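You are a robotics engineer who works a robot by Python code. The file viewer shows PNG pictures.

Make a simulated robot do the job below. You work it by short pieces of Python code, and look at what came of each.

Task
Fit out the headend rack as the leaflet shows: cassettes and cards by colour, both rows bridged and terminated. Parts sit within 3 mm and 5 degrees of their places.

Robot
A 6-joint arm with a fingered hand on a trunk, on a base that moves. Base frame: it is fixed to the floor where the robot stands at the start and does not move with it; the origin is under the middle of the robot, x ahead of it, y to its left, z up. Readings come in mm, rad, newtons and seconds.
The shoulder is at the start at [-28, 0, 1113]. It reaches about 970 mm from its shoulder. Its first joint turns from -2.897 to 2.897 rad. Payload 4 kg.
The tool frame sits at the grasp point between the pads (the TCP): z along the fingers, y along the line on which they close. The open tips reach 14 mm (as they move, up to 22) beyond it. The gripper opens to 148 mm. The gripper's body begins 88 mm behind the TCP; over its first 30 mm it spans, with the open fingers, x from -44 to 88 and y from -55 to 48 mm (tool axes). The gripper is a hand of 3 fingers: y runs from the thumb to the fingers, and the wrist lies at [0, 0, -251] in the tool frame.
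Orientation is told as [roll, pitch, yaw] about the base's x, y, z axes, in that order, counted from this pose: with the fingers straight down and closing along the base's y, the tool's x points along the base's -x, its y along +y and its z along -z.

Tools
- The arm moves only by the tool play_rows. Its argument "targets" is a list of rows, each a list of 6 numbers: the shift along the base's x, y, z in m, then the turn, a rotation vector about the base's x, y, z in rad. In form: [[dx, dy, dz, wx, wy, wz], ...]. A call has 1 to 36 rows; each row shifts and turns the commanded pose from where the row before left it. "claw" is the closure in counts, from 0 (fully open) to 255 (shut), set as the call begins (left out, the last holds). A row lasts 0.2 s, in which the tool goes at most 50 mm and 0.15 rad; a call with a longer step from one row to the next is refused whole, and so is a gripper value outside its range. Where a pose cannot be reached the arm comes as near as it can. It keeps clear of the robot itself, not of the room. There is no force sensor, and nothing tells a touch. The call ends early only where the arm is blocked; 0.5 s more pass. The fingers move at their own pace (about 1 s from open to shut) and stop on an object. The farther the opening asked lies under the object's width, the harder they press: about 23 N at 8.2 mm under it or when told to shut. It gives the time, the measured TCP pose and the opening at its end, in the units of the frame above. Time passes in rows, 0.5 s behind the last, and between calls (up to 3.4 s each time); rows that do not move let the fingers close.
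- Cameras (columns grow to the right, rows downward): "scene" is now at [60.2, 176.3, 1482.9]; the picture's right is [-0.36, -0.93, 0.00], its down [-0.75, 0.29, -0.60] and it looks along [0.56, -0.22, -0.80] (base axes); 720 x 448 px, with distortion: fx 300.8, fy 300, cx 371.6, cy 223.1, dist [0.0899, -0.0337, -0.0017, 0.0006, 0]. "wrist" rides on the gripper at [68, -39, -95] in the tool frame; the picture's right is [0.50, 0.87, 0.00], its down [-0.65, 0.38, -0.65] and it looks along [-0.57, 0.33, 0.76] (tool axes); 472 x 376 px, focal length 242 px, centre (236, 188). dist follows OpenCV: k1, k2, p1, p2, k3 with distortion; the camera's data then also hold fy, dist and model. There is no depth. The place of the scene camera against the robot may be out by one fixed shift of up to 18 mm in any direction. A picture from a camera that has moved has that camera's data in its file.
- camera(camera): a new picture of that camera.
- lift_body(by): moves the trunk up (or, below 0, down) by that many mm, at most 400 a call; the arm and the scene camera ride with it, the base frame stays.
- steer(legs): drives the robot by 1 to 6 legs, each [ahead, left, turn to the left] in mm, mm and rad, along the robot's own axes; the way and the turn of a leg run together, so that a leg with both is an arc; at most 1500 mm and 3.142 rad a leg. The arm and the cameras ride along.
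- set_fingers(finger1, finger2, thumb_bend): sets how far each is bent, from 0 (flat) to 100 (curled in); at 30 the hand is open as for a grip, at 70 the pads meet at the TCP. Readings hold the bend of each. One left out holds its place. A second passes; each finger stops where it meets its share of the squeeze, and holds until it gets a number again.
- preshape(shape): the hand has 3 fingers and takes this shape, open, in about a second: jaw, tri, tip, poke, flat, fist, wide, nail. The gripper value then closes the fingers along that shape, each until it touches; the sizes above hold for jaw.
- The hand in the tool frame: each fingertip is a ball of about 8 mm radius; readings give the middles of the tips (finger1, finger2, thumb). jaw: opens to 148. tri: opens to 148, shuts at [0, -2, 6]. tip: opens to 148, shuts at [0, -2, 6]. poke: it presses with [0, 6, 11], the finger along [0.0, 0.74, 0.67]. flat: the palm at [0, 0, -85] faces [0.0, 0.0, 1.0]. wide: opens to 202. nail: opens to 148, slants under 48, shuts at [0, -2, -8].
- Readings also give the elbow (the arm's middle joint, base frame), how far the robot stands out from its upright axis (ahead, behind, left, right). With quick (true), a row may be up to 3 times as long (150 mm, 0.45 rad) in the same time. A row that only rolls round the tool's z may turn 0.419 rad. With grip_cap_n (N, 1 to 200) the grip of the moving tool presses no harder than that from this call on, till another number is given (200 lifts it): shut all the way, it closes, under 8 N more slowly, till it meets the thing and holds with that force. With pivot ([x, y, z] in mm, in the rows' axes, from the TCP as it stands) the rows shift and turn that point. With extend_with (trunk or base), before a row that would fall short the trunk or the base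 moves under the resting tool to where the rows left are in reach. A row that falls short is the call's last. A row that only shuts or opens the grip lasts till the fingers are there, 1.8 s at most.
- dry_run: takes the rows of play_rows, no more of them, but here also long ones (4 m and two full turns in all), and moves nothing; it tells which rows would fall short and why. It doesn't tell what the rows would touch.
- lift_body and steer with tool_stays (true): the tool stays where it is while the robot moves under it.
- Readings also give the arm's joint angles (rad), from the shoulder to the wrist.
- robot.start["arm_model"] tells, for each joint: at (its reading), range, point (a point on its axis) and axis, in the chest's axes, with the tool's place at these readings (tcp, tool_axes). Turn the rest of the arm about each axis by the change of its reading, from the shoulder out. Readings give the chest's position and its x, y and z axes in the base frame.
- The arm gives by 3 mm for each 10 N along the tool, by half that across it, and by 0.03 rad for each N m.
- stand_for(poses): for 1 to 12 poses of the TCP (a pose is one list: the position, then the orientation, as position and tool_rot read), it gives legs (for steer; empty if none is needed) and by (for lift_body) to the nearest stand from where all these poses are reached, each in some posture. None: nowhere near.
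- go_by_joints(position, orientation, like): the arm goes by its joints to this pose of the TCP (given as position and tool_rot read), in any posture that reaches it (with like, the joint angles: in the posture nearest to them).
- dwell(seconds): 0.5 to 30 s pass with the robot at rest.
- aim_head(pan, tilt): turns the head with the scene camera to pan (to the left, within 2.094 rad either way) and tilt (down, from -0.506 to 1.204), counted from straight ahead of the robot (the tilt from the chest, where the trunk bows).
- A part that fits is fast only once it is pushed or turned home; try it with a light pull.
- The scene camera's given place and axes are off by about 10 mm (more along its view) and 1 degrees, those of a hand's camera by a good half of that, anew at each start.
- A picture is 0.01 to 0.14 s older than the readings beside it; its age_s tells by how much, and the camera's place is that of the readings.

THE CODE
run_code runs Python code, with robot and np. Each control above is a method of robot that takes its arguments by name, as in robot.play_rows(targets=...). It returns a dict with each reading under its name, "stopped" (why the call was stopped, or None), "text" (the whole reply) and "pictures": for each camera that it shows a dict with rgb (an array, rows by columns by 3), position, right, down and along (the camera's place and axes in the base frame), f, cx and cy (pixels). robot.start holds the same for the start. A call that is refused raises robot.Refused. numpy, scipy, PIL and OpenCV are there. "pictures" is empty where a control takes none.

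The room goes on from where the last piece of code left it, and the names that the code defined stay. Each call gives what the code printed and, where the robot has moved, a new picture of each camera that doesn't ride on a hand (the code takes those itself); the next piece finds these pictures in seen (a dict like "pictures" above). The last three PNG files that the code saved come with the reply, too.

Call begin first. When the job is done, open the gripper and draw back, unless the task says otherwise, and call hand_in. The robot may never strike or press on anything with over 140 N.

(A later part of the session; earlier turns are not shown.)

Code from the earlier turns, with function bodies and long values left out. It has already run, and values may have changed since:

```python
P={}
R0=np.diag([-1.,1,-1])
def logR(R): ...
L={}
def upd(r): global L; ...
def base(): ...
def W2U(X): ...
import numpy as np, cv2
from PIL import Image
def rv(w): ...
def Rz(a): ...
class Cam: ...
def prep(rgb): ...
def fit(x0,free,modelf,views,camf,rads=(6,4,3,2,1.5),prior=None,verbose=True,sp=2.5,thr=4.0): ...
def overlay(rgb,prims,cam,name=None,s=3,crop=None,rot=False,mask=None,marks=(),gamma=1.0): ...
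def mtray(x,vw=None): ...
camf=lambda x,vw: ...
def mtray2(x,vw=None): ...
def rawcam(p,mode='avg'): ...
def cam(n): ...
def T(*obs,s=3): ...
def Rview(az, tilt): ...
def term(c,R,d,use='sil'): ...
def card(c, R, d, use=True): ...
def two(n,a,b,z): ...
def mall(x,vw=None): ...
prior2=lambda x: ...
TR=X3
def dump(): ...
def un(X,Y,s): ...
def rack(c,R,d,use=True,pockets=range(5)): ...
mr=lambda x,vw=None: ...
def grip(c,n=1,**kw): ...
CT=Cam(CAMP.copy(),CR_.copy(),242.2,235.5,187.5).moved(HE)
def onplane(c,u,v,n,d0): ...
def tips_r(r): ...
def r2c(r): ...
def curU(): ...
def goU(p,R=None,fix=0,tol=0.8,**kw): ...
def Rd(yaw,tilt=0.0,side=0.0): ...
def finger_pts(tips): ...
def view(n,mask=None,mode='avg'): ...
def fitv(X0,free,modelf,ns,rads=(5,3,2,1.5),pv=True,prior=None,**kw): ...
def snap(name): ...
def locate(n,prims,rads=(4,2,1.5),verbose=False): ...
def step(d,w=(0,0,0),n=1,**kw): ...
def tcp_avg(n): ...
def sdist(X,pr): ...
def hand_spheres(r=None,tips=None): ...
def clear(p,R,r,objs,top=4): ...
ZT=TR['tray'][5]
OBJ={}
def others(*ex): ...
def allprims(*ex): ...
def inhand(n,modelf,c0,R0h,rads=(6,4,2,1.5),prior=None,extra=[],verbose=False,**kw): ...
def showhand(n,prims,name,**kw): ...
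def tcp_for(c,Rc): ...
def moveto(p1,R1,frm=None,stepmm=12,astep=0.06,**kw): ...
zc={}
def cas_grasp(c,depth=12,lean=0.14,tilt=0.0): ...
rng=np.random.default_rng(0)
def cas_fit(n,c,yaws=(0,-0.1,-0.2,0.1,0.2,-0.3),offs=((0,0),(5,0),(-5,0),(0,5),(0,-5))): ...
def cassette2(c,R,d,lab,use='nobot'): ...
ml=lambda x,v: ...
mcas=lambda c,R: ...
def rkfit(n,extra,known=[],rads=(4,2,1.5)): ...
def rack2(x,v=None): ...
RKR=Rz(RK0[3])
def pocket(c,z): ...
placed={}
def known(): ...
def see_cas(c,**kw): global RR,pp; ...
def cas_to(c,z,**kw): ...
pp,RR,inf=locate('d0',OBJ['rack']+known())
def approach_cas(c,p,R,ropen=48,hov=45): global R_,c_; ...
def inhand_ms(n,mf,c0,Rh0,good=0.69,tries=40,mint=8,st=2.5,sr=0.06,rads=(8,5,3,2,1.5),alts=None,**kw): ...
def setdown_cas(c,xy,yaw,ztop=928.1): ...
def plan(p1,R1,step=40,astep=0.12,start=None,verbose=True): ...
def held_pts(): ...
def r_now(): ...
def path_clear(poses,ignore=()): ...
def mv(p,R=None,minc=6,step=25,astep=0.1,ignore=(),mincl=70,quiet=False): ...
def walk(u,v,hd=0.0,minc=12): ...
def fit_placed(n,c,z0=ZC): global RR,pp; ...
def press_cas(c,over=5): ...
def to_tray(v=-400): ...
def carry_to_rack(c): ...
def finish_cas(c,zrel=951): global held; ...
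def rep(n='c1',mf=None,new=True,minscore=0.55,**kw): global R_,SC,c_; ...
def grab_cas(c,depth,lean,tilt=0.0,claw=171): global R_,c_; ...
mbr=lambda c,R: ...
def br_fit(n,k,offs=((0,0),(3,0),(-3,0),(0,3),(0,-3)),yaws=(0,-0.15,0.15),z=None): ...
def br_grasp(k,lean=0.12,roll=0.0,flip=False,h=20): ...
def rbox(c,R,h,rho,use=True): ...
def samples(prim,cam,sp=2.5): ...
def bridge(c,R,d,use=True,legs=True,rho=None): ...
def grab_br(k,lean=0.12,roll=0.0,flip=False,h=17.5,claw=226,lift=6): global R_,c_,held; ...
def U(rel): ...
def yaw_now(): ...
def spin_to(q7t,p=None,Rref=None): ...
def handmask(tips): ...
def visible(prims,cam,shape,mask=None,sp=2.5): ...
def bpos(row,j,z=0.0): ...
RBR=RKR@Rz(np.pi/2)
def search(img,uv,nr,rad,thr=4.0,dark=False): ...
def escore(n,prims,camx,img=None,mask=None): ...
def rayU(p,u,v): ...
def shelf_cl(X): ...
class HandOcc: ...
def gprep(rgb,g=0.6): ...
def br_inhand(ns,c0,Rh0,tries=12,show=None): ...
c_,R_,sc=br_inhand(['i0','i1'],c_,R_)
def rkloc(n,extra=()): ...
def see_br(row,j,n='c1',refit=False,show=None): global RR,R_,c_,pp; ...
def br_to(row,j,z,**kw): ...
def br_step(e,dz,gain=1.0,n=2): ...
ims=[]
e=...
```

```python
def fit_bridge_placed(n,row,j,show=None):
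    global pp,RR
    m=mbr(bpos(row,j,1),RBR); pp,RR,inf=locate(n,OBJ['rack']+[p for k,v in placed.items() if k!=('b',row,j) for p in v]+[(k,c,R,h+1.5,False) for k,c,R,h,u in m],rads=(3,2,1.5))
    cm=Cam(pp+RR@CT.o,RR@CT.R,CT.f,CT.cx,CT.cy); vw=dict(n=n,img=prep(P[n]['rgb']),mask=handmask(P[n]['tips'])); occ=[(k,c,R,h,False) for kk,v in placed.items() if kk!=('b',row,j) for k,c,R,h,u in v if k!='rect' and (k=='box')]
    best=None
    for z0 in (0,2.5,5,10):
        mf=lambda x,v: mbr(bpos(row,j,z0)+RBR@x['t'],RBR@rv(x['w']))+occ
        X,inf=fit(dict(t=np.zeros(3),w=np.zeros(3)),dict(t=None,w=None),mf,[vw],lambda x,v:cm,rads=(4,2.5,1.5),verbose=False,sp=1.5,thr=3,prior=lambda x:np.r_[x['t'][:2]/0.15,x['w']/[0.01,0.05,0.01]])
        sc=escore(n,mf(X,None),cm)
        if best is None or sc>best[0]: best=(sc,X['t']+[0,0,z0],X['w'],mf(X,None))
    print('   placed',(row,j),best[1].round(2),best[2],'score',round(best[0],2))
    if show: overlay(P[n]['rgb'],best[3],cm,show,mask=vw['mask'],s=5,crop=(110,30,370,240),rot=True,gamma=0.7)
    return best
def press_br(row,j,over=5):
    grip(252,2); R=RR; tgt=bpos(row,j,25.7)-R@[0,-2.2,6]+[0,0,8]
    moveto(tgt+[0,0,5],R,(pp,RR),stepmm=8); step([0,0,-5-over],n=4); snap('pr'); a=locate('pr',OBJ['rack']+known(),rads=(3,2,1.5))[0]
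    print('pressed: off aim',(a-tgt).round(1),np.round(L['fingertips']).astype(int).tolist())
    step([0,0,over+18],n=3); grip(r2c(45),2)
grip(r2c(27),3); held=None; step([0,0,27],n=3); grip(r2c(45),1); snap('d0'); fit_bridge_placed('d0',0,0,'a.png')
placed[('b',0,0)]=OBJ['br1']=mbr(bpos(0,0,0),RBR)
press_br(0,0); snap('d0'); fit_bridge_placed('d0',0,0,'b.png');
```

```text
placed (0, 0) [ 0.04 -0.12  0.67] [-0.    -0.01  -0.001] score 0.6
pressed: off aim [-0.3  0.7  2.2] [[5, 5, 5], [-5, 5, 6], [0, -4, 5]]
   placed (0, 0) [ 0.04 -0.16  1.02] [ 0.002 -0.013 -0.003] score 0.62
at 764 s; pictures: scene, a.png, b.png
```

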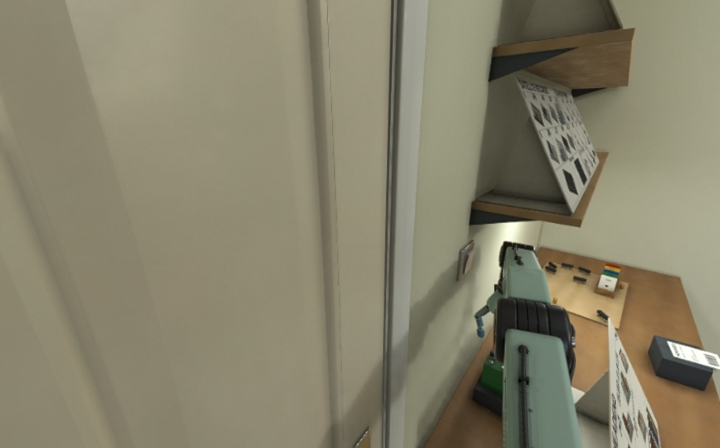

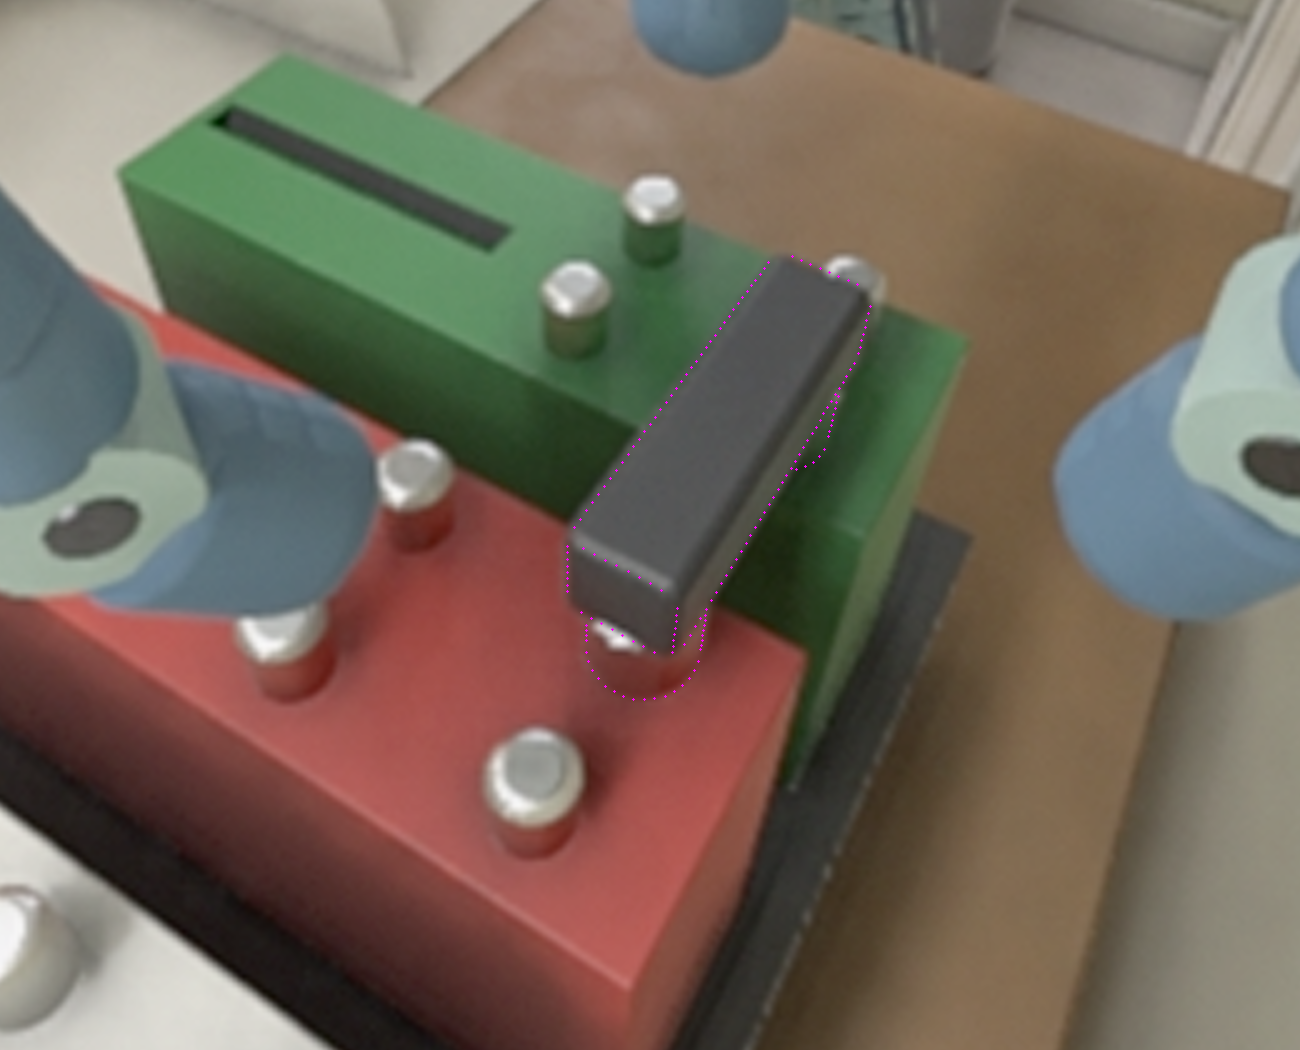

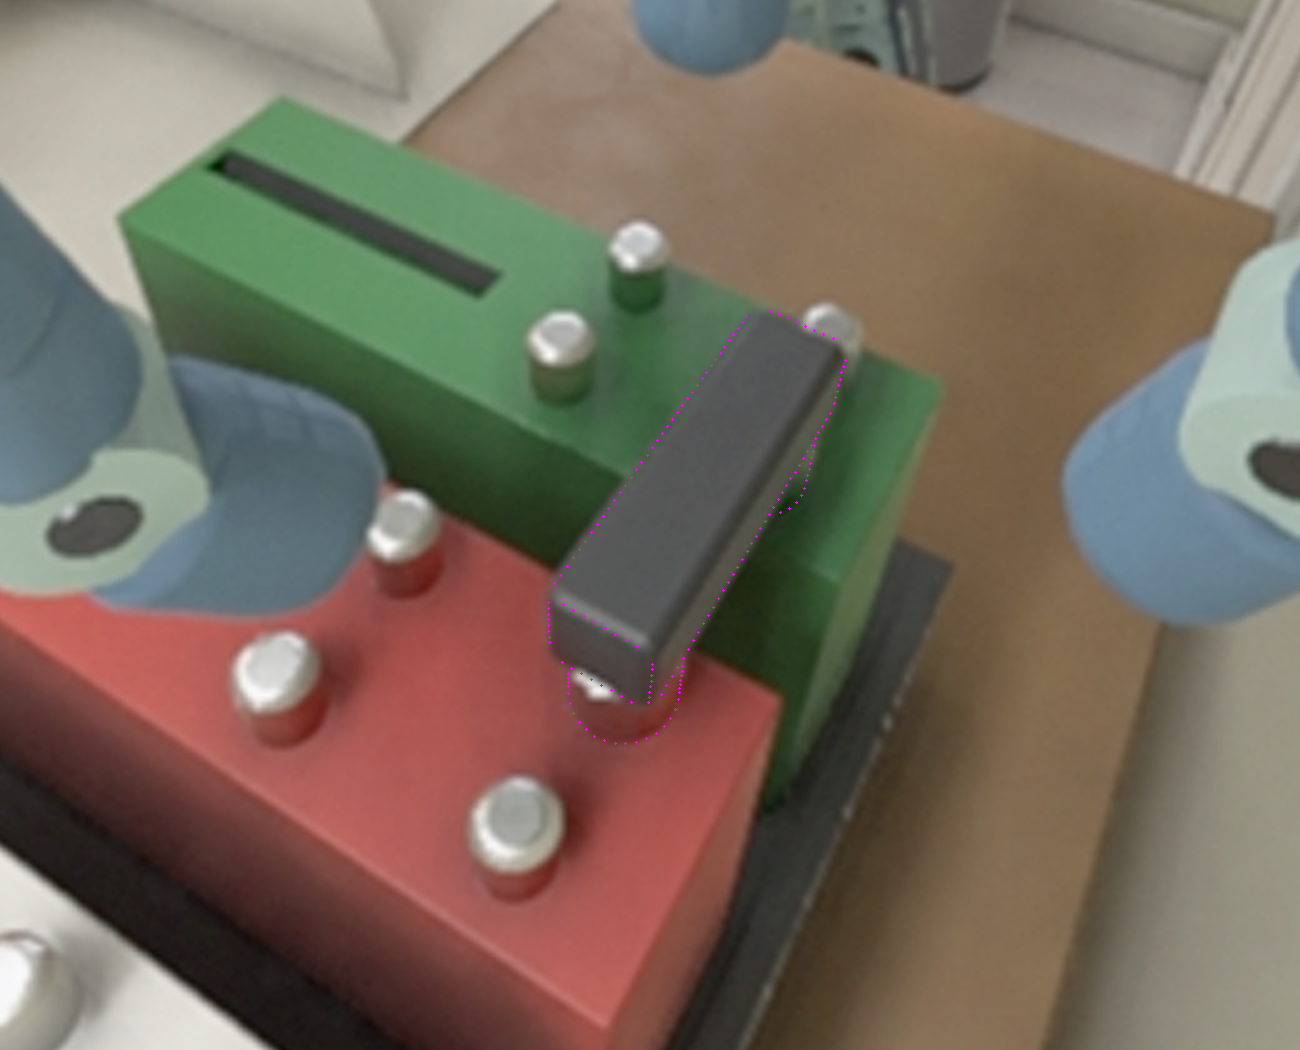

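```python
grip(r2c(27),2); R=RR; tgt=bpos(0,0,19)-R@[0,-4.8,6]; moveto(tgt,R,(pp,RR),stepmm=8)
grip(226,4); snap('d0'); fit_bridge_placed('d0',0,0); print(np.round(L['fingertips']).tolist()); z0=pp[2]
step([0,0,3.5],n=3); snap('d0'); fit_bridge_placed('d0',0,0,'a.png'); print('hand rose',pp[2]-z0,np.round(L['fingertips']).tolist())
step([0,0,-3.5],n=2); grip(r2c(27),3); step([0,0,27],n=3); grip(r2c(45),1); snap('d0'); fit_bridge_placed('d0',0,0);
```

```text
placed (0, 0) [ 0.05 -0.07  0.42] [ 0.006 -0.007  0.005] score 0.63
[[8.0, 7.0, 3.0], [-8.0, 7.0, 3.0], [-0.0, -18.0, 7.0]]
   placed (0, 0) [ 0.07 -0.2   3.85] [0.014 0.006 0.008] score 0.53
hand rose 3.736439613001494 [[10.0, 7.0, 3.0], [-9.0, 7.0, 3.0], [-0.0, -18.0, 7.0]]
   placed (0, 0) [-0.02 -0.14  0.83] [-0.004  0.03  -0.003] score 0.63
at 773 s; pictures: scene, a.png
```

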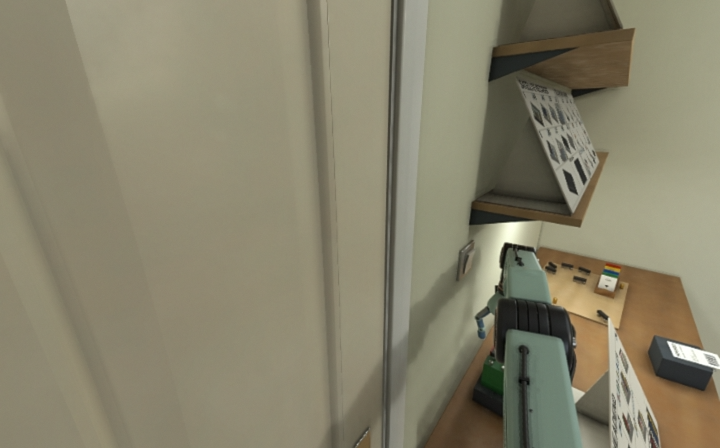

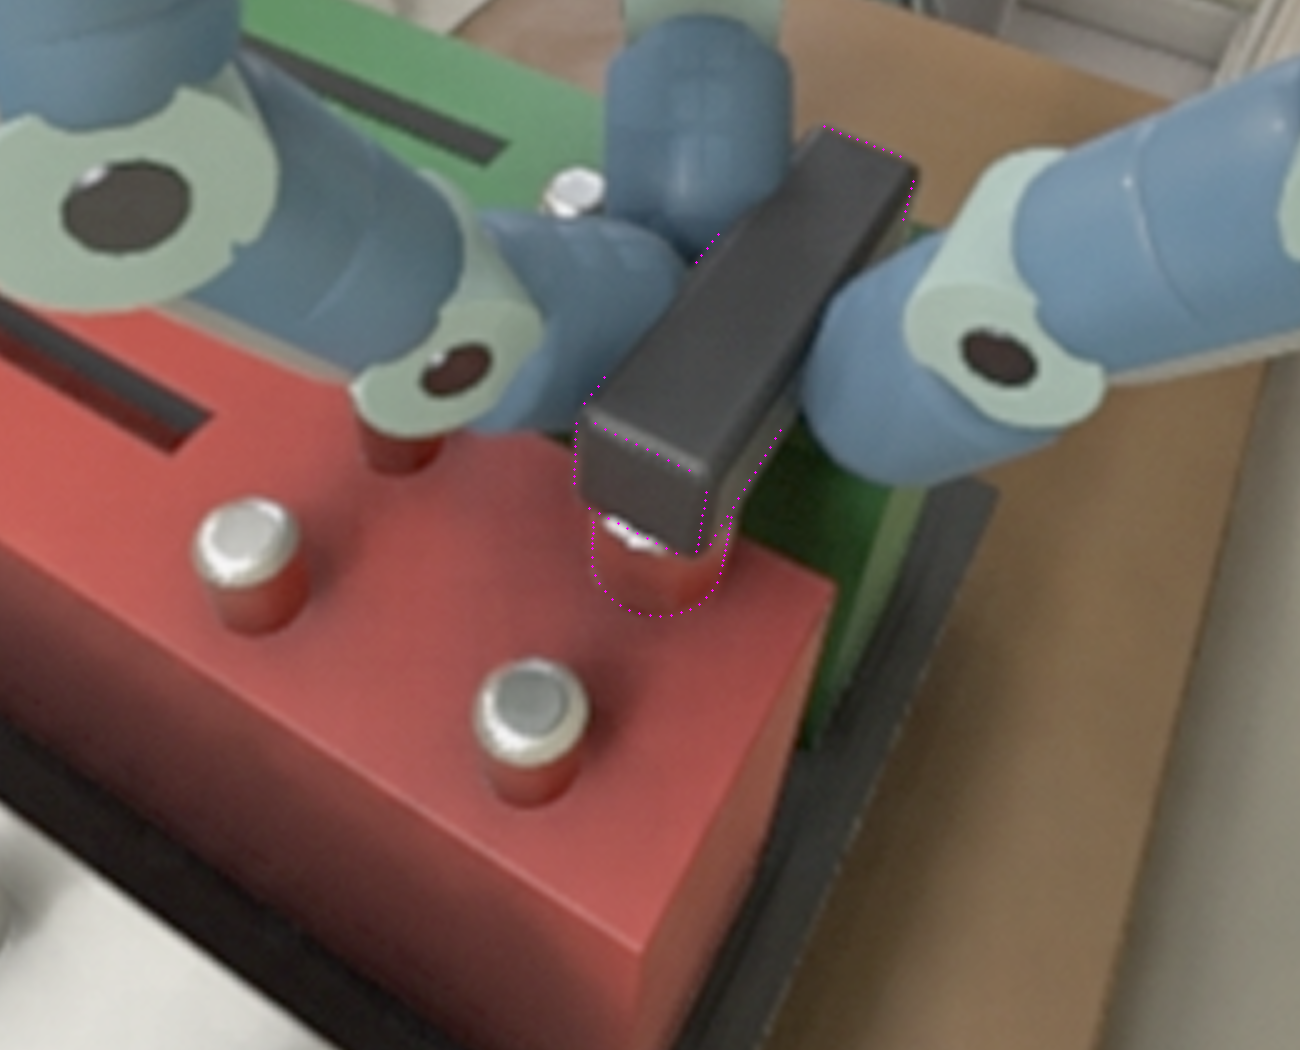

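```python
press_br(0,0); snap('d0'); fit_bridge_placed('d0',0,0)
def leave_left(vt,q7=-1.5):
    p,R=curU(); mv([p[0]-20,p[1],max(p[2],1005)],R,quiet=True); o=W2U(base()[0])
    y=np.arctan2(R[1,1],R[0,1])-np.pi/2
    mv([800,min(o[1]-430,520),1010],Rd(y),quiet=True); mv([770,o[1]-350,1110],Rd(y),quiet=True)
    spin_to(q7,U([-20,-350,1150])); walk(90,max(o[1],905)); spin_to(q7,U([340,-80,1150])); walk(92,vt)
def go_left(vb,q7=-1.3):
    p=curU()[0]; o=W2U(base()[0]); mv([min(p[0],620),p[1]+(o[1]-p[1])*0.3,1050],Rd(np.arctan2(curU()[1][1,1],curU()[1][0,1])-np.pi/2),quiet=True)
    spin_to(q7,U([340,-80,1150])); walk(90,max(vb,915)); spin_to(q7,U([-20,-350,1155])); walk(600,max(vb,915)); walk(685,vb)
leave_left(-500)
def pick_br(k,lean=0.12,roll=0.0,flip=False,**kw):
    global PRE
    p,R,Rc=br_grasp(k,lean,roll,flip); y=np.arctan2(R[1,1],R[0,1])-np.pi/2
    mv([min(p[0],640),p[1],1020],Rd(y),quiet=True); mv([p[0]-15,p[1],960],R,quiet=True)
    grab_br(k,lean,roll,flip,**kw)
def grab_br(k,lean=0.12,roll=0.0,flip=False,h=17.5,claw=226,lift=6):
    global c_,R_,held,PRE
    grip(r2c(30)); p,R,Rc=br_grasp(k,lean,roll,flip,h); print(clear(p,R,30,others(k),3))
    mv(p+[0,0,35],R,minc=5); snap('e0'); br_fit('e0',k); p,R,Rc=br_grasp(k,lean,roll,flip,h)
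    moveto(p+[0,0,15],R,tcp_avg('e0')); step([0,0,-15],n=3)
    c_,R_=R.T@(np.r_[TR[k][:2],zc.get(k,ZT)]-p),R.T@Rc; cw=c_.copy()
    snap('c1'); c_,R_,sc=br_inhand(['c1'],c_,R_,tries=4); d=curU()[1]@(c_-cw)
    if np.linalg.norm(d)>4 or sc<0.45: raise RuntimeError('not where expected')
    if np.linalg.norm(d)>1.0: step(d); snap('c1'); c_,R_,sc=br_inhand(['c1'],cw,R_,tries=4)
    PRE=(c_.copy(),R_.copy())
    grip(claw,5); step([0,0,lift],n=3); snap('c1')
    c_,R_,sc=br_inhand(['c1'],np.array([c_[0],-3,c_[2]]),rv([-0.09,lean,0])@R0,tries=8); held=(k,mbr)
    if c_[2]-PRE[0][2]>3 or sc<0.45: raise RuntimeError('slipped?')
    step([0,0,50],n=4); upd(robot.dwell(seconds=4)); snap('i0'); c_,R_,sc=br_inhand(['i0'],c_,rv([-0.03,lean,0])@R0,tries=8,show='a.png')
    if c_[2]-PRE[0][2]>3.5 or sc<0.45: raise RuntimeError('slipped?')
pick_br('br2')
```

```text
pressed: off aim [-0.4  0.3  2.4] [[4, 4, 5], [-5, 4, 7], [0, -4, 5]]
   placed (0, 0) [ 0.03 -0.16  1.04] [ 0.003 -0.014 -0.002] score 0.64
walk (90, np.float64(997.5461238173307), 0.0) clear (50.0, 'leaflet', 'f20', np.int64(1)) base now [103.2 997.4   0. ] -0.009
walk (92, -500, 0.0) clear (159.9, 'leaflet', 'f20', np.int64(4)) base now [  59.9 -483.3    0. ] -0.048
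[(0.1, 'card_blue', 'cam'), (5.9, 'tray', 'f10'), (8.3, 'card_white', 'f11')]
mv [ 740. -514.  887.] q [ 0.01  1.02  0.    1.07  0.01  0.85 -1.65] shelf 171 clear (10.5, 'card_white', 'f11', np.int64(6))
br2 [ 742.001 -519.243    0.009] was [ 740.727 -518.748    0.015] score 0.74
  inhand [-0.33 -5.74 24.75] [0.087 0.08  0.009] score 0.65 sd [0.264 0.148 0.303 0.006 0.006 0.003] [[26, 15, 6], [-25, 16, 6], [1, -29, 6]]
  inhand [ 0.68 -5.38 22.91] [0.093 0.066 0.012] score 0.66 sd [0.252 0.145 0.289 0.006 0.005 0.003] [[26, 15, 6], [-25, 16, 6], [1, -29, 6]]
  inhand [ 2.39 -3.31 20.58] [-0.09   0.094  0.006] score 0.67 sd [0.335 0.142 0.366 0.007 0.006 0.003] [[8, 8, 3], [-7, 8, 2], [0, -18, 6]]
  inhand [ 2.29 -2.66 20.77] [-0.114  0.092  0.004] score 0.83 sd [0.203 0.099 0.259 0.006 0.004 0.003] [[8, 7, 3], [-8, 8, 2], [1, -17, 7]]
at 831 s; pictures: scene, a.png
```

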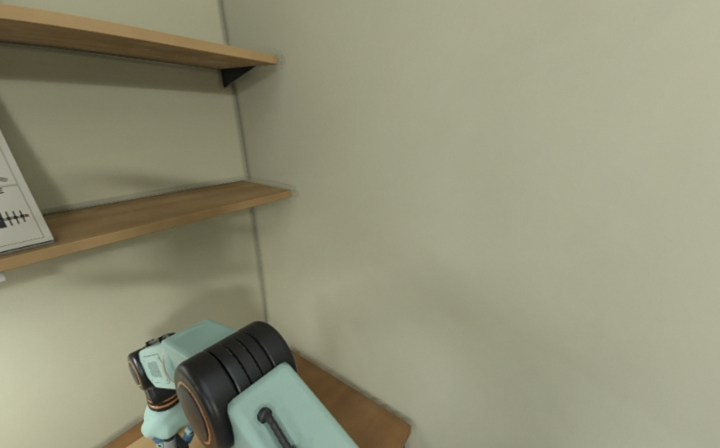

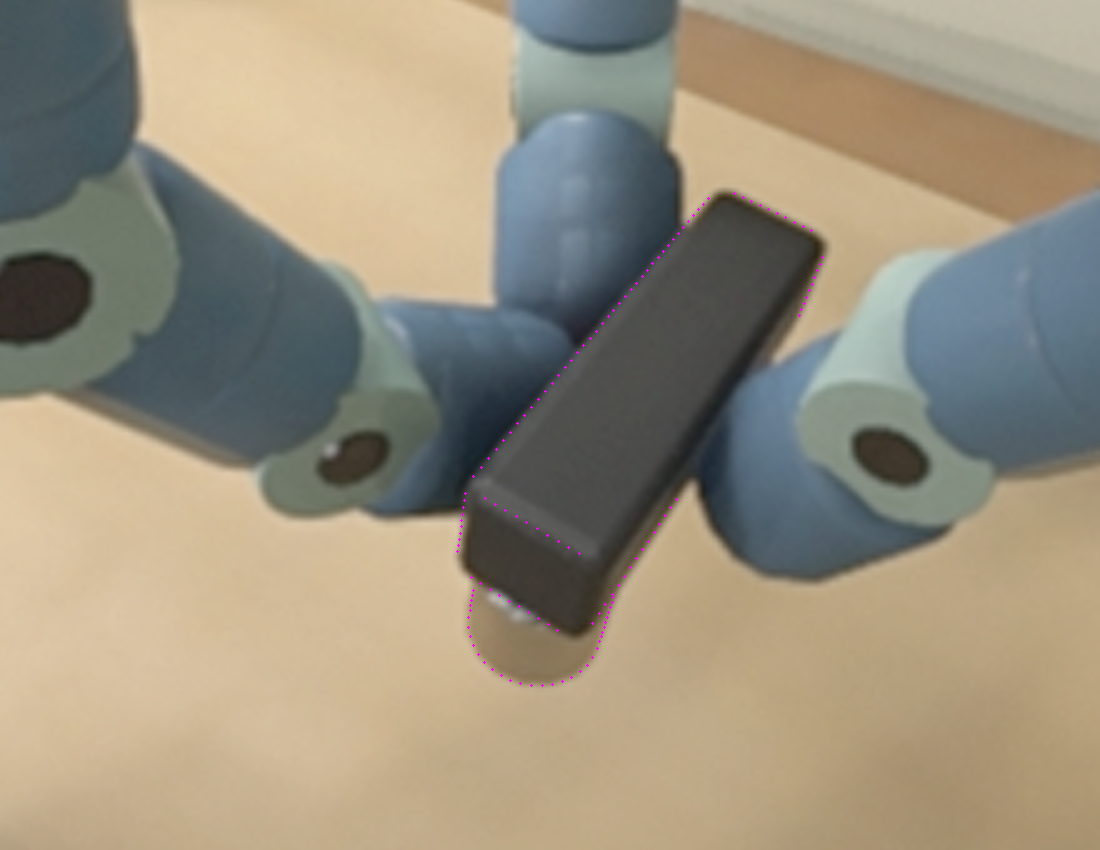

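```python
mv([700,-480,1020],Rd(-0.8)); mv([690,-420,1000],Rd(-1.9)); snap('cc')
overlay(P['cc']['rgb'],allprims('br2'),cam('cc'),'a.png',mask=handmask(P['cc']['tips']),s=3,rot=True)
mv([680,-430,1010],Rd(-2.5)); snap('cc2')
overlay(P['cc2']['rgb'],allprims('br2'),cam('cc2'),'b.png',mask=handmask(P['cc2']['tips']),s=3,rot=True);
```

```text
mv [ 700 -480 1020] q [-0.04  0.81  0.    1.08 -0.    1.17 -0.77] shelf 105 clear (32.1, 'card_white', 'f11', np.int64(0))
mv [ 690 -420 1000] q [-0.14  0.8   0.    1.15 -0.01  1.11  0.43] shelf 106 clear (67.4, 'card_white', 'held', np.int64(11))
mv [ 680 -430 1010] q [-0.12  0.76  0.    1.2  -0.01  1.1   1.02] shelf 126 clear (68.8, 'card_white', 'held', np.int64(0))
at 838 s; pictures: scene, a.png, b.png
```

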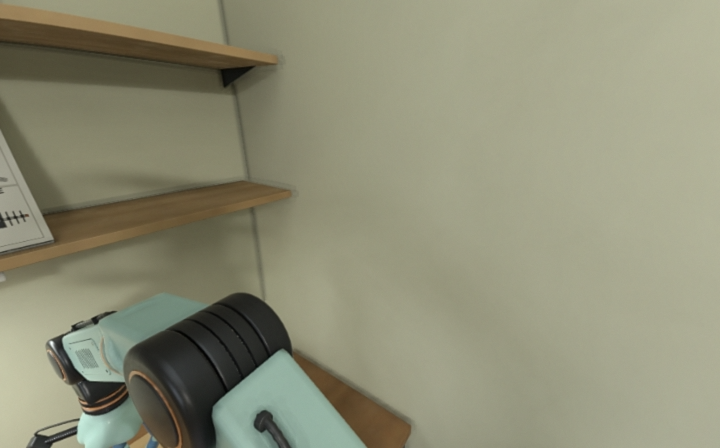

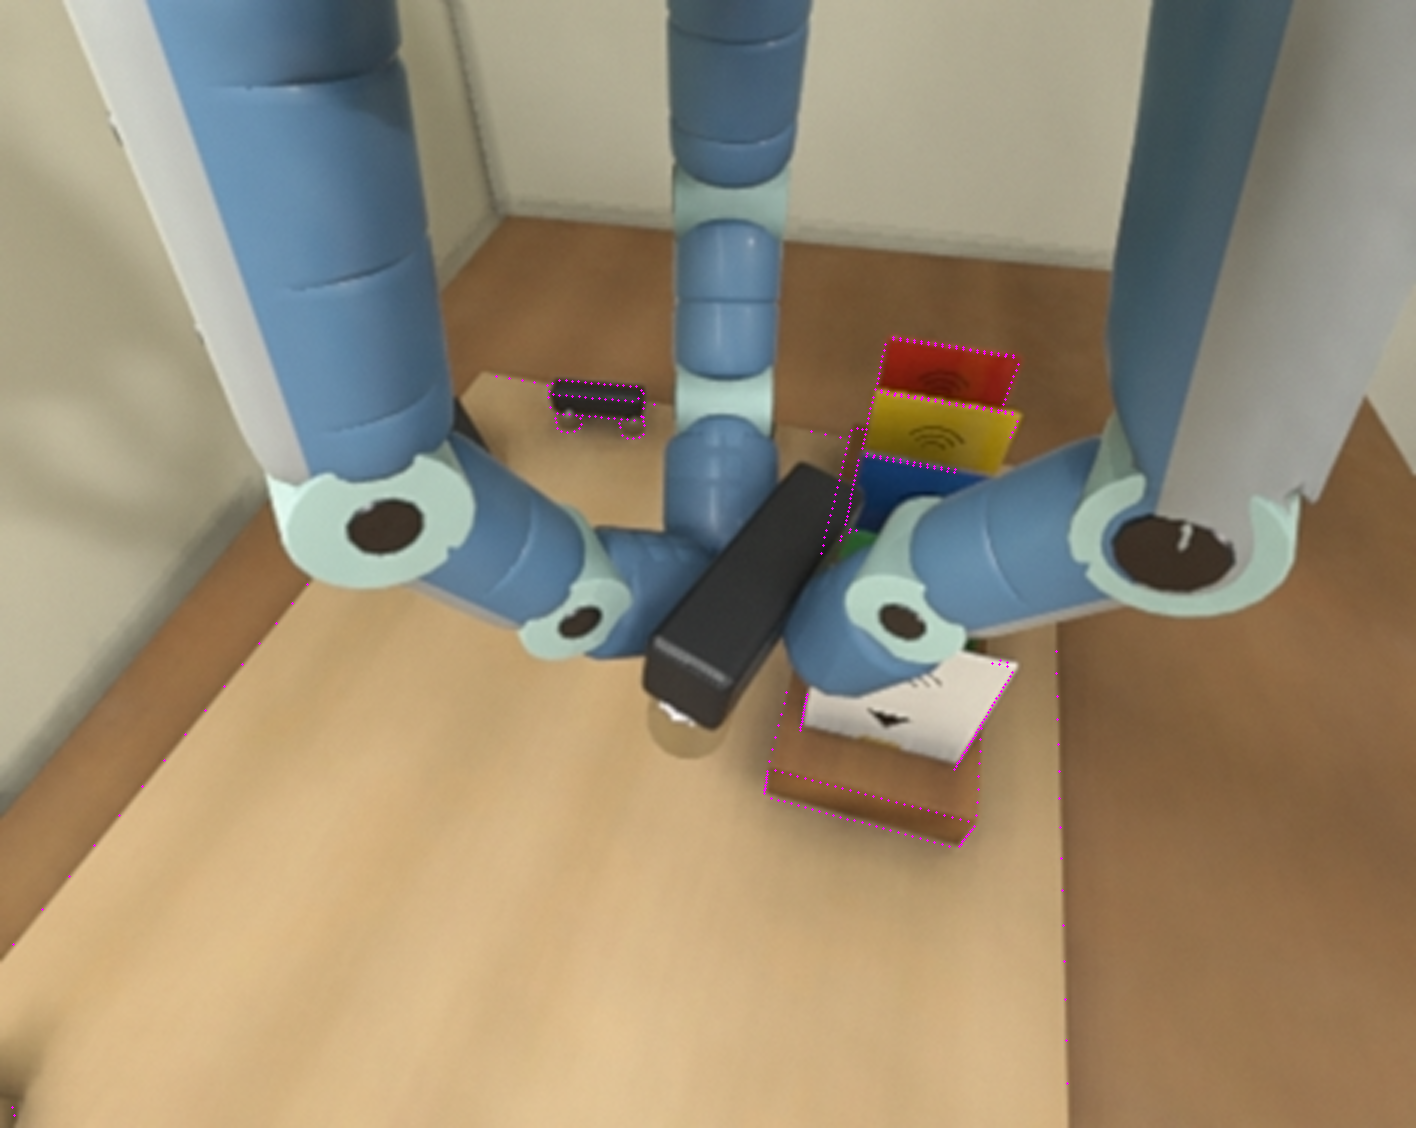

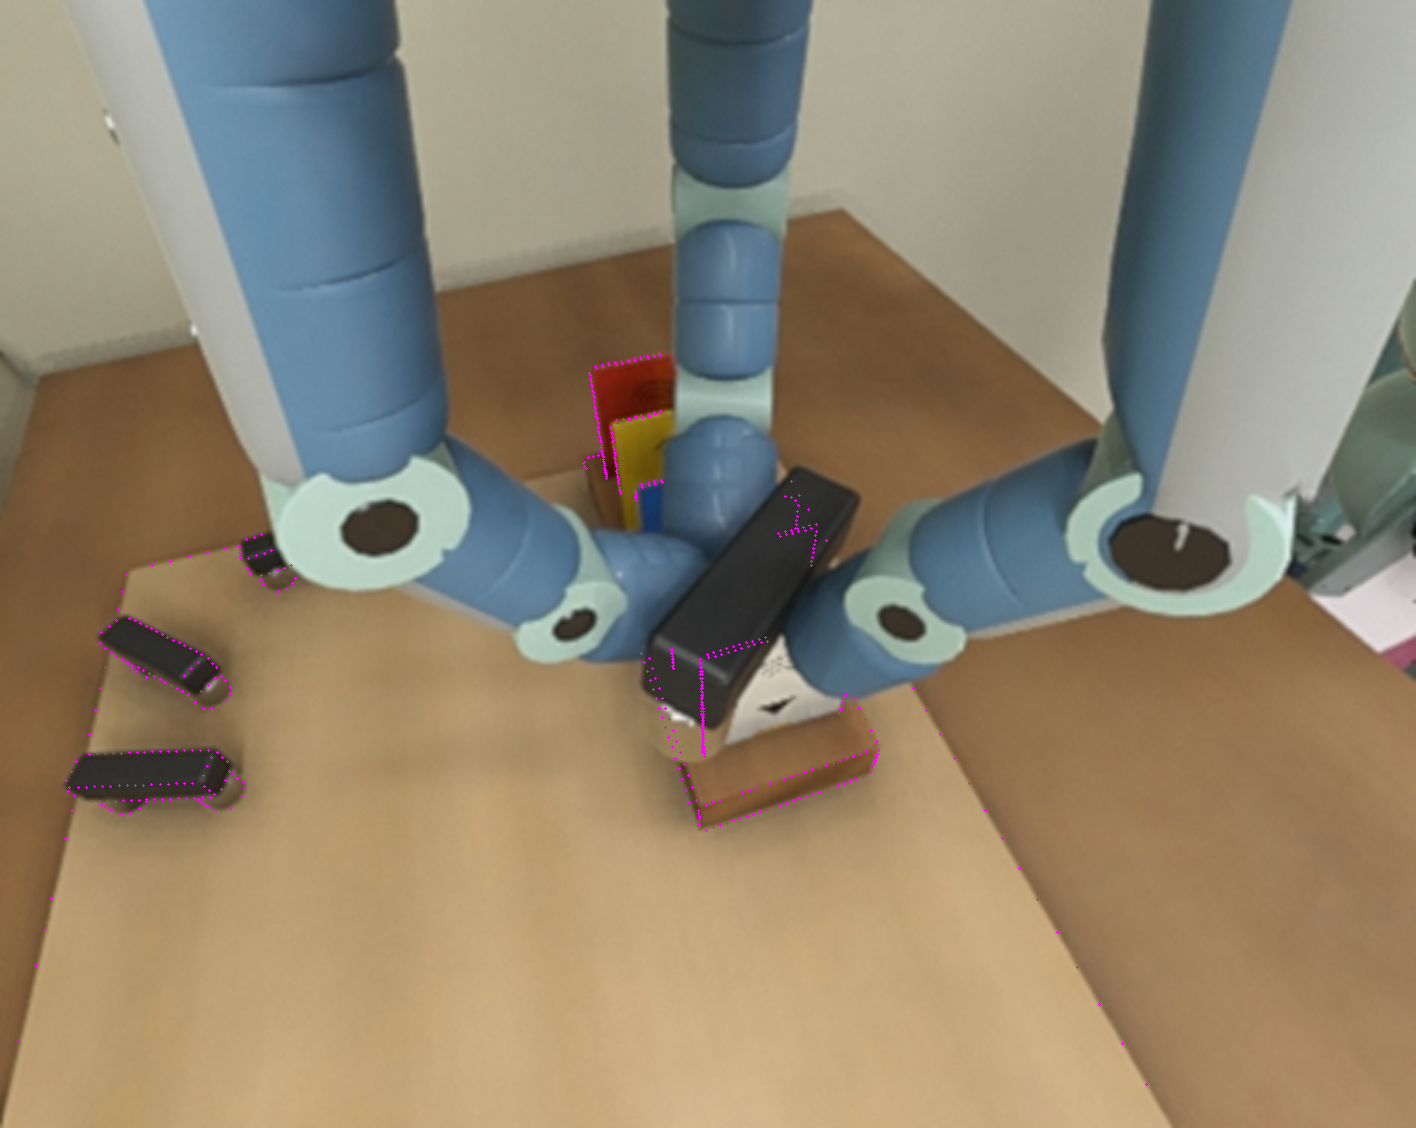

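```python
def cur_yaw(): R=curU()[1]; return np.arctan2(R[1,1],R[0,1])-np.pi/2
def longwalk(v,u=70):
    o=W2U(base()[0])
    if abs(v-o[1])>800: walk(55,(v+o[1])/2)
    walk(u,v)
def leave_left(vt,q7=-1.5,u=95):
    p,R=curU(); mv([p[0]-20,p[1],max(p[2],1005)],R,quiet=True); o=W2U(base()[0]); y=cur_yaw()
    mv([800,min(o[1]-430,520),1010],Rd(y),quiet=True); mv([770,o[1]-350,1110],Rd(y),quiet=True)
    spin_to(q7,U([-20,-350,1155])); walk(70,max(o[1],925)); spin_to(q7,U([340,-80,1150])); longwalk(vt); walk(u,vt); upd(robot.aim_head(pan=-0.2,tilt=0.85))
def go_left(vb,q7=-1.3):
    p=curU()[0]; o=W2U(base()[0]); mv([min(p[0],620),p[1]+(o[1]-p[1])*0.3,1050],Rd(cur_yaw()),quiet=True)
    spin_to(q7,U([340,-80,1150])); longwalk(max(vb,925)); spin_to(q7,U([-20,-350,1160])); walk(600,max(vb,925)); walk(683,vb)
    upd(robot.aim_head(pan=-0.9,tilt=0.5))
def br_inhand(ns,c0,Rh0,tries=12,show=None,ref=None):
    Vs=[dict(n=n,img=prep(P[n]['rgb']),mask=HandOcc(P[n]['tips'],(2,))) for n in ns]; best=None
    for i in range(tries):
        c,R=(c0,Rh0) if i==0 else ((best[1] if i%2 else c0)+rng.normal(size=3)*0.8,(best[2] if i%2 else Rh0)@rv(rng.normal(size=3)*0.035))
        mf=lambda x,v: mbr(c+x['t'],rv(x['w'])@R)
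        pr=None if ref is None else (lambda x: np.r_[(c+x['t']-ref[0])/ref[2][:3],logR(rv(x['w'])@R@ref[1].T)/ref[2][3:]])
        X,inf=fit(dict(t=np.zeros(3),w=np.zeros(3)),dict(t=None,w=None),mf,Vs,lambda x,v:CT,rads=(4,2.5,1.5,1.5),verbose=False,sp=1.5,thr=3,prior=pr)
        sc=np.mean([escore(v['n'],mf(X,None),CT,v['img'],v['mask']) for v in Vs])
        if best is None or sc>best[0]: best=(sc,c+X['t'],rv(X['w'])@R,inf)
    print('  inhand',best[1].round(2),logR(best[2]@R0.T),'score',round(best[0],2),np.round(P[ns[-1]]['tips']).astype(int).tolist())
    if show: overlay(P[ns[-1]]['rgb'],mbr(best[1],best[2]),CT,show,mask=Vs[-1]['mask'],rot=True,s=5,crop=(150,100,320,250),gamma=0.7)
    return best[1],best[2],best[0]
def inspect_left():
    global c_,R_
    o=W2U(base()[0]); mv([780,o[1]-350,1110],Rd(np.pi/2),quiet=True); mv([780,min(o[1]-430,520),1010],Rd(np.pi/2),quiet=True)
    mv([745,380,1000],Rd(np.pi/2+0.3),quiet=True); snap('i1'); mv([745,330,1000],Rd(np.pi/2+0.55),quiet=True); snap('i2')
    ref=(c_.copy(),R_.copy(),np.array([0.35,3,1.0,0.3,0.015,0.1]))
    br_inhand(['i1'],c_,R_,tries=6); br_inhand(['i2'],c_,R_,tries=6); c_,R_,sc=br_inhand(['i1','i2'],c_,R_,show='a.png',ref=ref)
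    if sc<0.55: raise RuntimeError('poor fit')
go_left(940,q7=1.8); inspect_left()
```

```text
walk (55, np.float64(228.30554321700544), 0.0) clear (217.0, 'leaflet', 'cam', np.int64(23)) base now [ 39.8 245.8   0. ] -0.007
walk (70, 940, 0.0) clear (205.2, 'leaflet', 'cam', np.int64(15)) base now [ 72.6 941.2   0. ] -0.002
walk (600, 940, 0.0) clear (68.5, 'leaflet', 'held', np.int64(23)) base now [589.  941.9   0. ] 0.006
walk (683, 940, 0.0) clear (47.9, 'leaflet', 'held', np.int64(14)) base now [681.2 942.    0. ] -0.004
Traceback (most recent call last):
  File "code105", line 34, in <module>
    go_left(940,q7=1.8); inspect_left()
                         ~~~~~~~~~~~~^^
  File "code105", line 30, in inspect_left
    mv([745,380,1000],Rd(np.pi/2+0.3),quiet=True); snap('i1'); mv([745,330,1000],Rd(np.pi/2+0.55),quiet=True); snap('i2')
                                                               ~~^^^^^^^^^^^^^^^^^^^^^^^^^^^^^^^^^^^^^^^^^^^^
  File "code70", line 53, in mv
    if pl[2]<mincl or b[0]<minc: raise RuntimeError('too near: %s %s'%(pl[2],b))
                                 ^^^^^^^^^^^^^^^^^^^^^^^^^^^^^^^^^^^^^^^^^^^^^^^
RuntimeError: too near: 62.90527460516469 (39.4, 'red', 'held', np.int64(4))
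at 870 s; pictures: scene
```

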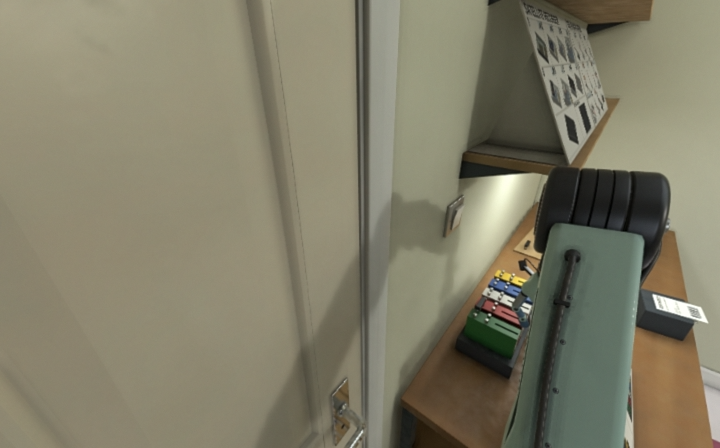

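```python
def inspect_left(first=True):
    global c_,R_
    if first:
        o=W2U(base()[0]); mv([780,o[1]-350,1110],Rd(np.pi/2),quiet=True); mv([770,min(o[1]-430,560),1010],Rd(np.pi/2),quiet=True)
        mv([745,440,1000],Rd(np.pi/2+0.45),quiet=True); snap('i1')
    mv([745,420,995],Rd(np.pi/2+0.7),quiet=True); snap('i2')
    ref=(c_.copy(),R_.copy(),np.array([0.35,3,1.0,0.3,0.015,0.1]))
    br_inhand(['i1'],c_,R_,tries=6); br_inhand(['i2'],c_,R_,tries=6); c_,R_,sc=br_inhand(['i1','i2'],c_,R_,show='a.png',ref=ref)
    if sc<0.55: raise RuntimeError('poor fit')
inspect_left(False)
def stance(p,R,dist=703):
    w=p-R[:,2]*251; us=W2U(base()[0])[0]-9; return w[1]+np.sqrt(dist**2-(w[0]-us)**2),w
for sgn in (1,-1):
    RBR=RKR@Rz(sgn*np.pi/2); p1,R1=tcp_for(bpos(0,1,0),RBR); print(sgn,stance(p1,R1),clear(p1,R1,17,others('br2','red','white'),3))
```

```text
inhand [ 2.07 -2.69 23.45] [-0.007  0.049 -0.008] score 0.76 [[13, 9, 6], [-13, 9, 5], [-1, -17, 6]]
  inhand [ 1.9  -2.62 23.72] [-0.011  0.047 -0.006] score 0.82 [[13, 9, 6], [-13, 9, 5], [-1, -17, 6]]
  inhand [ 2.34 -2.75 23.21] [-0.011  0.056 -0.008] score 0.77 [[13, 9, 6], [-13, 9, 5], [-1, -17, 6]]
1 (np.float64(946.8021476737326), array([ 875.722,  273.802, 1215.063])) [(5.0, 'br1', 'f20'), (14.4, 'wall', 'cam'), (42.6, 'blue', 'f11')]
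-1 (np.float64(968.9968294160105), array([ 887.393,  299.631, 1215.063])) [(5.6, 'br1', 'f10'), (12.6, 'wall', 'palm'), (43.7, 'green', 'f10')]
at 871 s; pictures: scene, a.png
```

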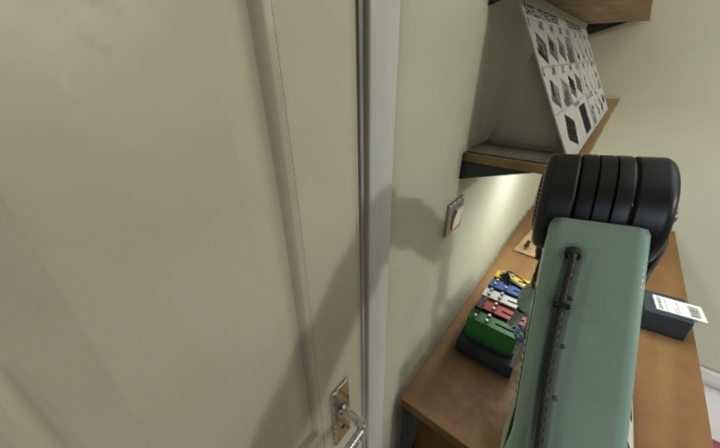

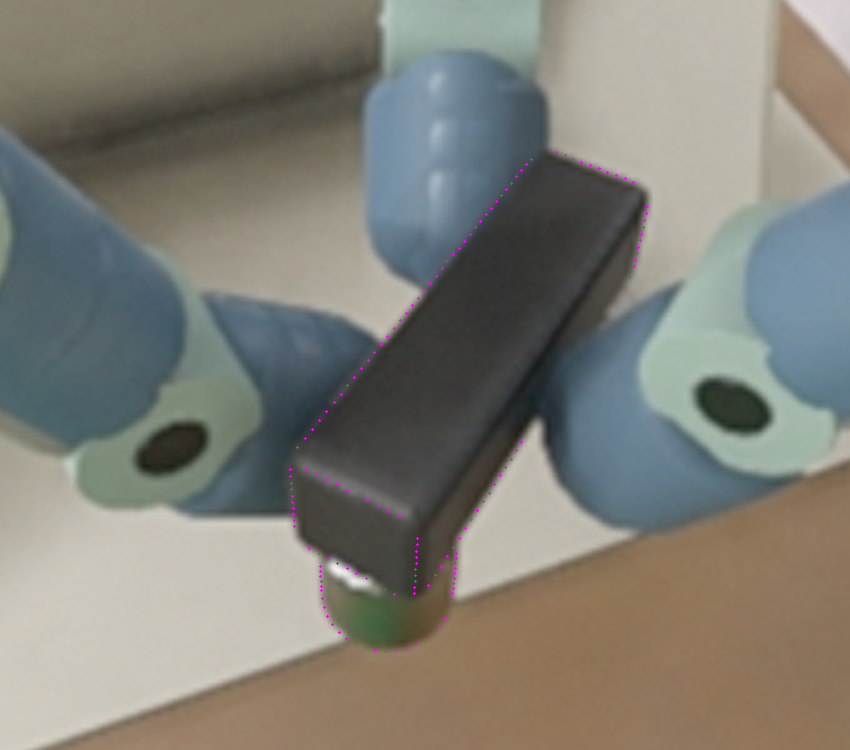

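```python
c_,R_,sc=br_inhand(['i1','i2'],c_,R_)
def walk_in(p1,R1,dist=703,vmin=884):
    vb,w=stance(p1,R1,dist); vb=max(vb,vmin); back=max(130,470-p1[1]); print('stance',vb)
    o=W2U(base()[0])
    if abs(o[1]-vb-back)>15: walk(683,vb+back)
    o=W2U(base()[0]); mv([p1[0]-14,p1[1]+o[1]-vb,p1[2]],R1); walk(683,vb,minc=8)
    mv(p1,R1)
def place_br(row,j,sgn=1):
    global RBR,held
    RBR=RKR@Rz(sgn*np.pi/2); walk_in(*tcp_for(bpos(row,j,40),RBR))
    see_br(row,j); br_to(row,j,19,stepmm=6,astep=0.02); e,w=see_br(row,j)
    if np.abs(w).max()>0.02: br_to(row,j,17,stepmm=6,astep=0.02); e,w=see_br(row,j)
    br_step(e,14-e[2],0.9); e,w=see_br(row,j); br_step(e,11.5-e[2],0.8); e,w=see_br(row,j,show='a.png')
    if np.abs(e[:2]).max()>1.0: raise RuntimeError('not lined up')
def seat_br(row,j):
    global held
    e=RBR.T@(pp+RR@c_-bpos(row,j)); br_step(e,-5.5,0.5,n=3); e,w=see_br(row,j); i1=overlay(P['c1']['rgb'],mbr(c_,R_),CT,None,s=5,crop=(180,110,290,240),rot=True,gamma=0.7)
    if e[2]>8: raise RuntimeError('resists')
    step([0,0,-e[2]-0.3],n=4); e,w=see_br(row,j); i2=overlay(P['c1']['rgb'],mbr(c_,R_),CT,None,s=5,crop=(180,110,290,240),rot=True,gamma=0.7)
    Image.fromarray(np.hstack([i1,i2])).save('b.png')
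    b=fit_bridge_placed('c1',row,j)
    if b[1][2]>4: raise RuntimeError('not down')
    k=held[0]; grip(r2c(25),3); held=None; step([0,0,27],n=3); grip(r2c(45),1); snap('d0'); b=fit_bridge_placed('d0',row,j,'c.png')
    if b[1][2]>4 or b[0]<0.4: raise RuntimeError('not seated')
    placed[('b',row,j)]=OBJ[k]=mbr(bpos(row,j,0.6),RBR)
    press_br(row,j); snap('d0'); fit_bridge_placed('d0',row,j,'c.png')
place_br(0,1); seat_br(0,1)
```

```text
inhand [ 1.99 -2.66 23.59] [-0.009  0.048 -0.007] score 0.78 [[13, 9, 6], [-13, 9, 5], [-1, -17, 6]]
stance 948.3777124318059
walk (683, np.float64(1130.7817273081257), 0.0) clear (34.6, 'green', 'held', np.int64(0)) base now [ 680.  1130.2    0. ] 0.0
mv [ 865.  469. 1005.] q [1.3  1.09 0.   0.68 0.1  1.39 1.83] shelf 111 clear (27.9, 'wall', 'cam', np.int64(15))
walk (683, np.float64(948.3777124318059), 0.0) clear (16.1, 'br1', 'held', np.int64(15)) base now [681.6 946.    0. ] 0.003
mv [ 879.  288. 1005.] q [1.29 1.1  0.   0.67 0.1  1.4  1.84] shelf 80 clear (13.9, 'wall', 'cam', np.int64(0))
   bridge off (along,across,up) [-2.2  -1.03 39.21] rot [ 0.004 -0.001  0.002] n 860 0.29 read-seen [-0.9  1.  -0.1] [[13, 9, 6], [-13, 9, 5], [-1, -17, 6]]
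   bridge off (along,across,up) [-0.15 -0.11 18.87] rot [ 0.003 -0.001 -0.006] n 831 0.29 read-seen [-0.8  1.5 -0.4] [[13, 9, 6], [-13, 9, 5], [-1, -17, 6]]
   bridge off (along,across,up) [ 0.64  0.7  13.78] rot [ 0.003 -0.002 -0.007] n 835 0.31 read-seen [-1.   0.9  0.2] [[13, 9, 6], [-13, 9, 5], [-1, -17, 6]]
   bridge off (along,across,up) [-0.25  0.06 11.62] rot [ 0.002 -0.001 -0.006] n 838 0.3 read-seen [-0.6  1.1  0.3] [[13, 9, 6], [-13, 9, 5], [-1, -17, 6]]
   bridge off (along,across,up) [-0.07 -0.    7.99] rot [ 0.003 -0.001 -0.006] n 841 0.29 read-seen [-0.3  1.6 -0.3] [[13, 9, 6], [-14, 9, 5], [-1, -17, 6]]
   bridge off (along,across,up) [ 0.02  0.04 -1.38] rot [ 0.002 -0.002 -0.006] n 855 0.3 read-seen [-0.4  1.6 -0.1] [[14, 9, 6], [-14, 9, 5], [-1, -17, 6]]
   placed (0, 1) [ 0.06 -0.22  1.09] [ 0.011 -0.006  0.005] score 0.64
   placed (0, 1) [-0.01 -0.2   1.26] [ 0.007 -0.014  0.001] score 0.76
pressed: off aim [-0.3  0.   2.6] [[6, 2, 6], [-4, 3, 6], [0, -6, 5]]
   placed (0, 1) [-0.03 -0.14  1.26] [ 0.003 -0.02  -0.001] score 0.77
at 894 s; pictures: scene, a.png, b.png, c.png
```

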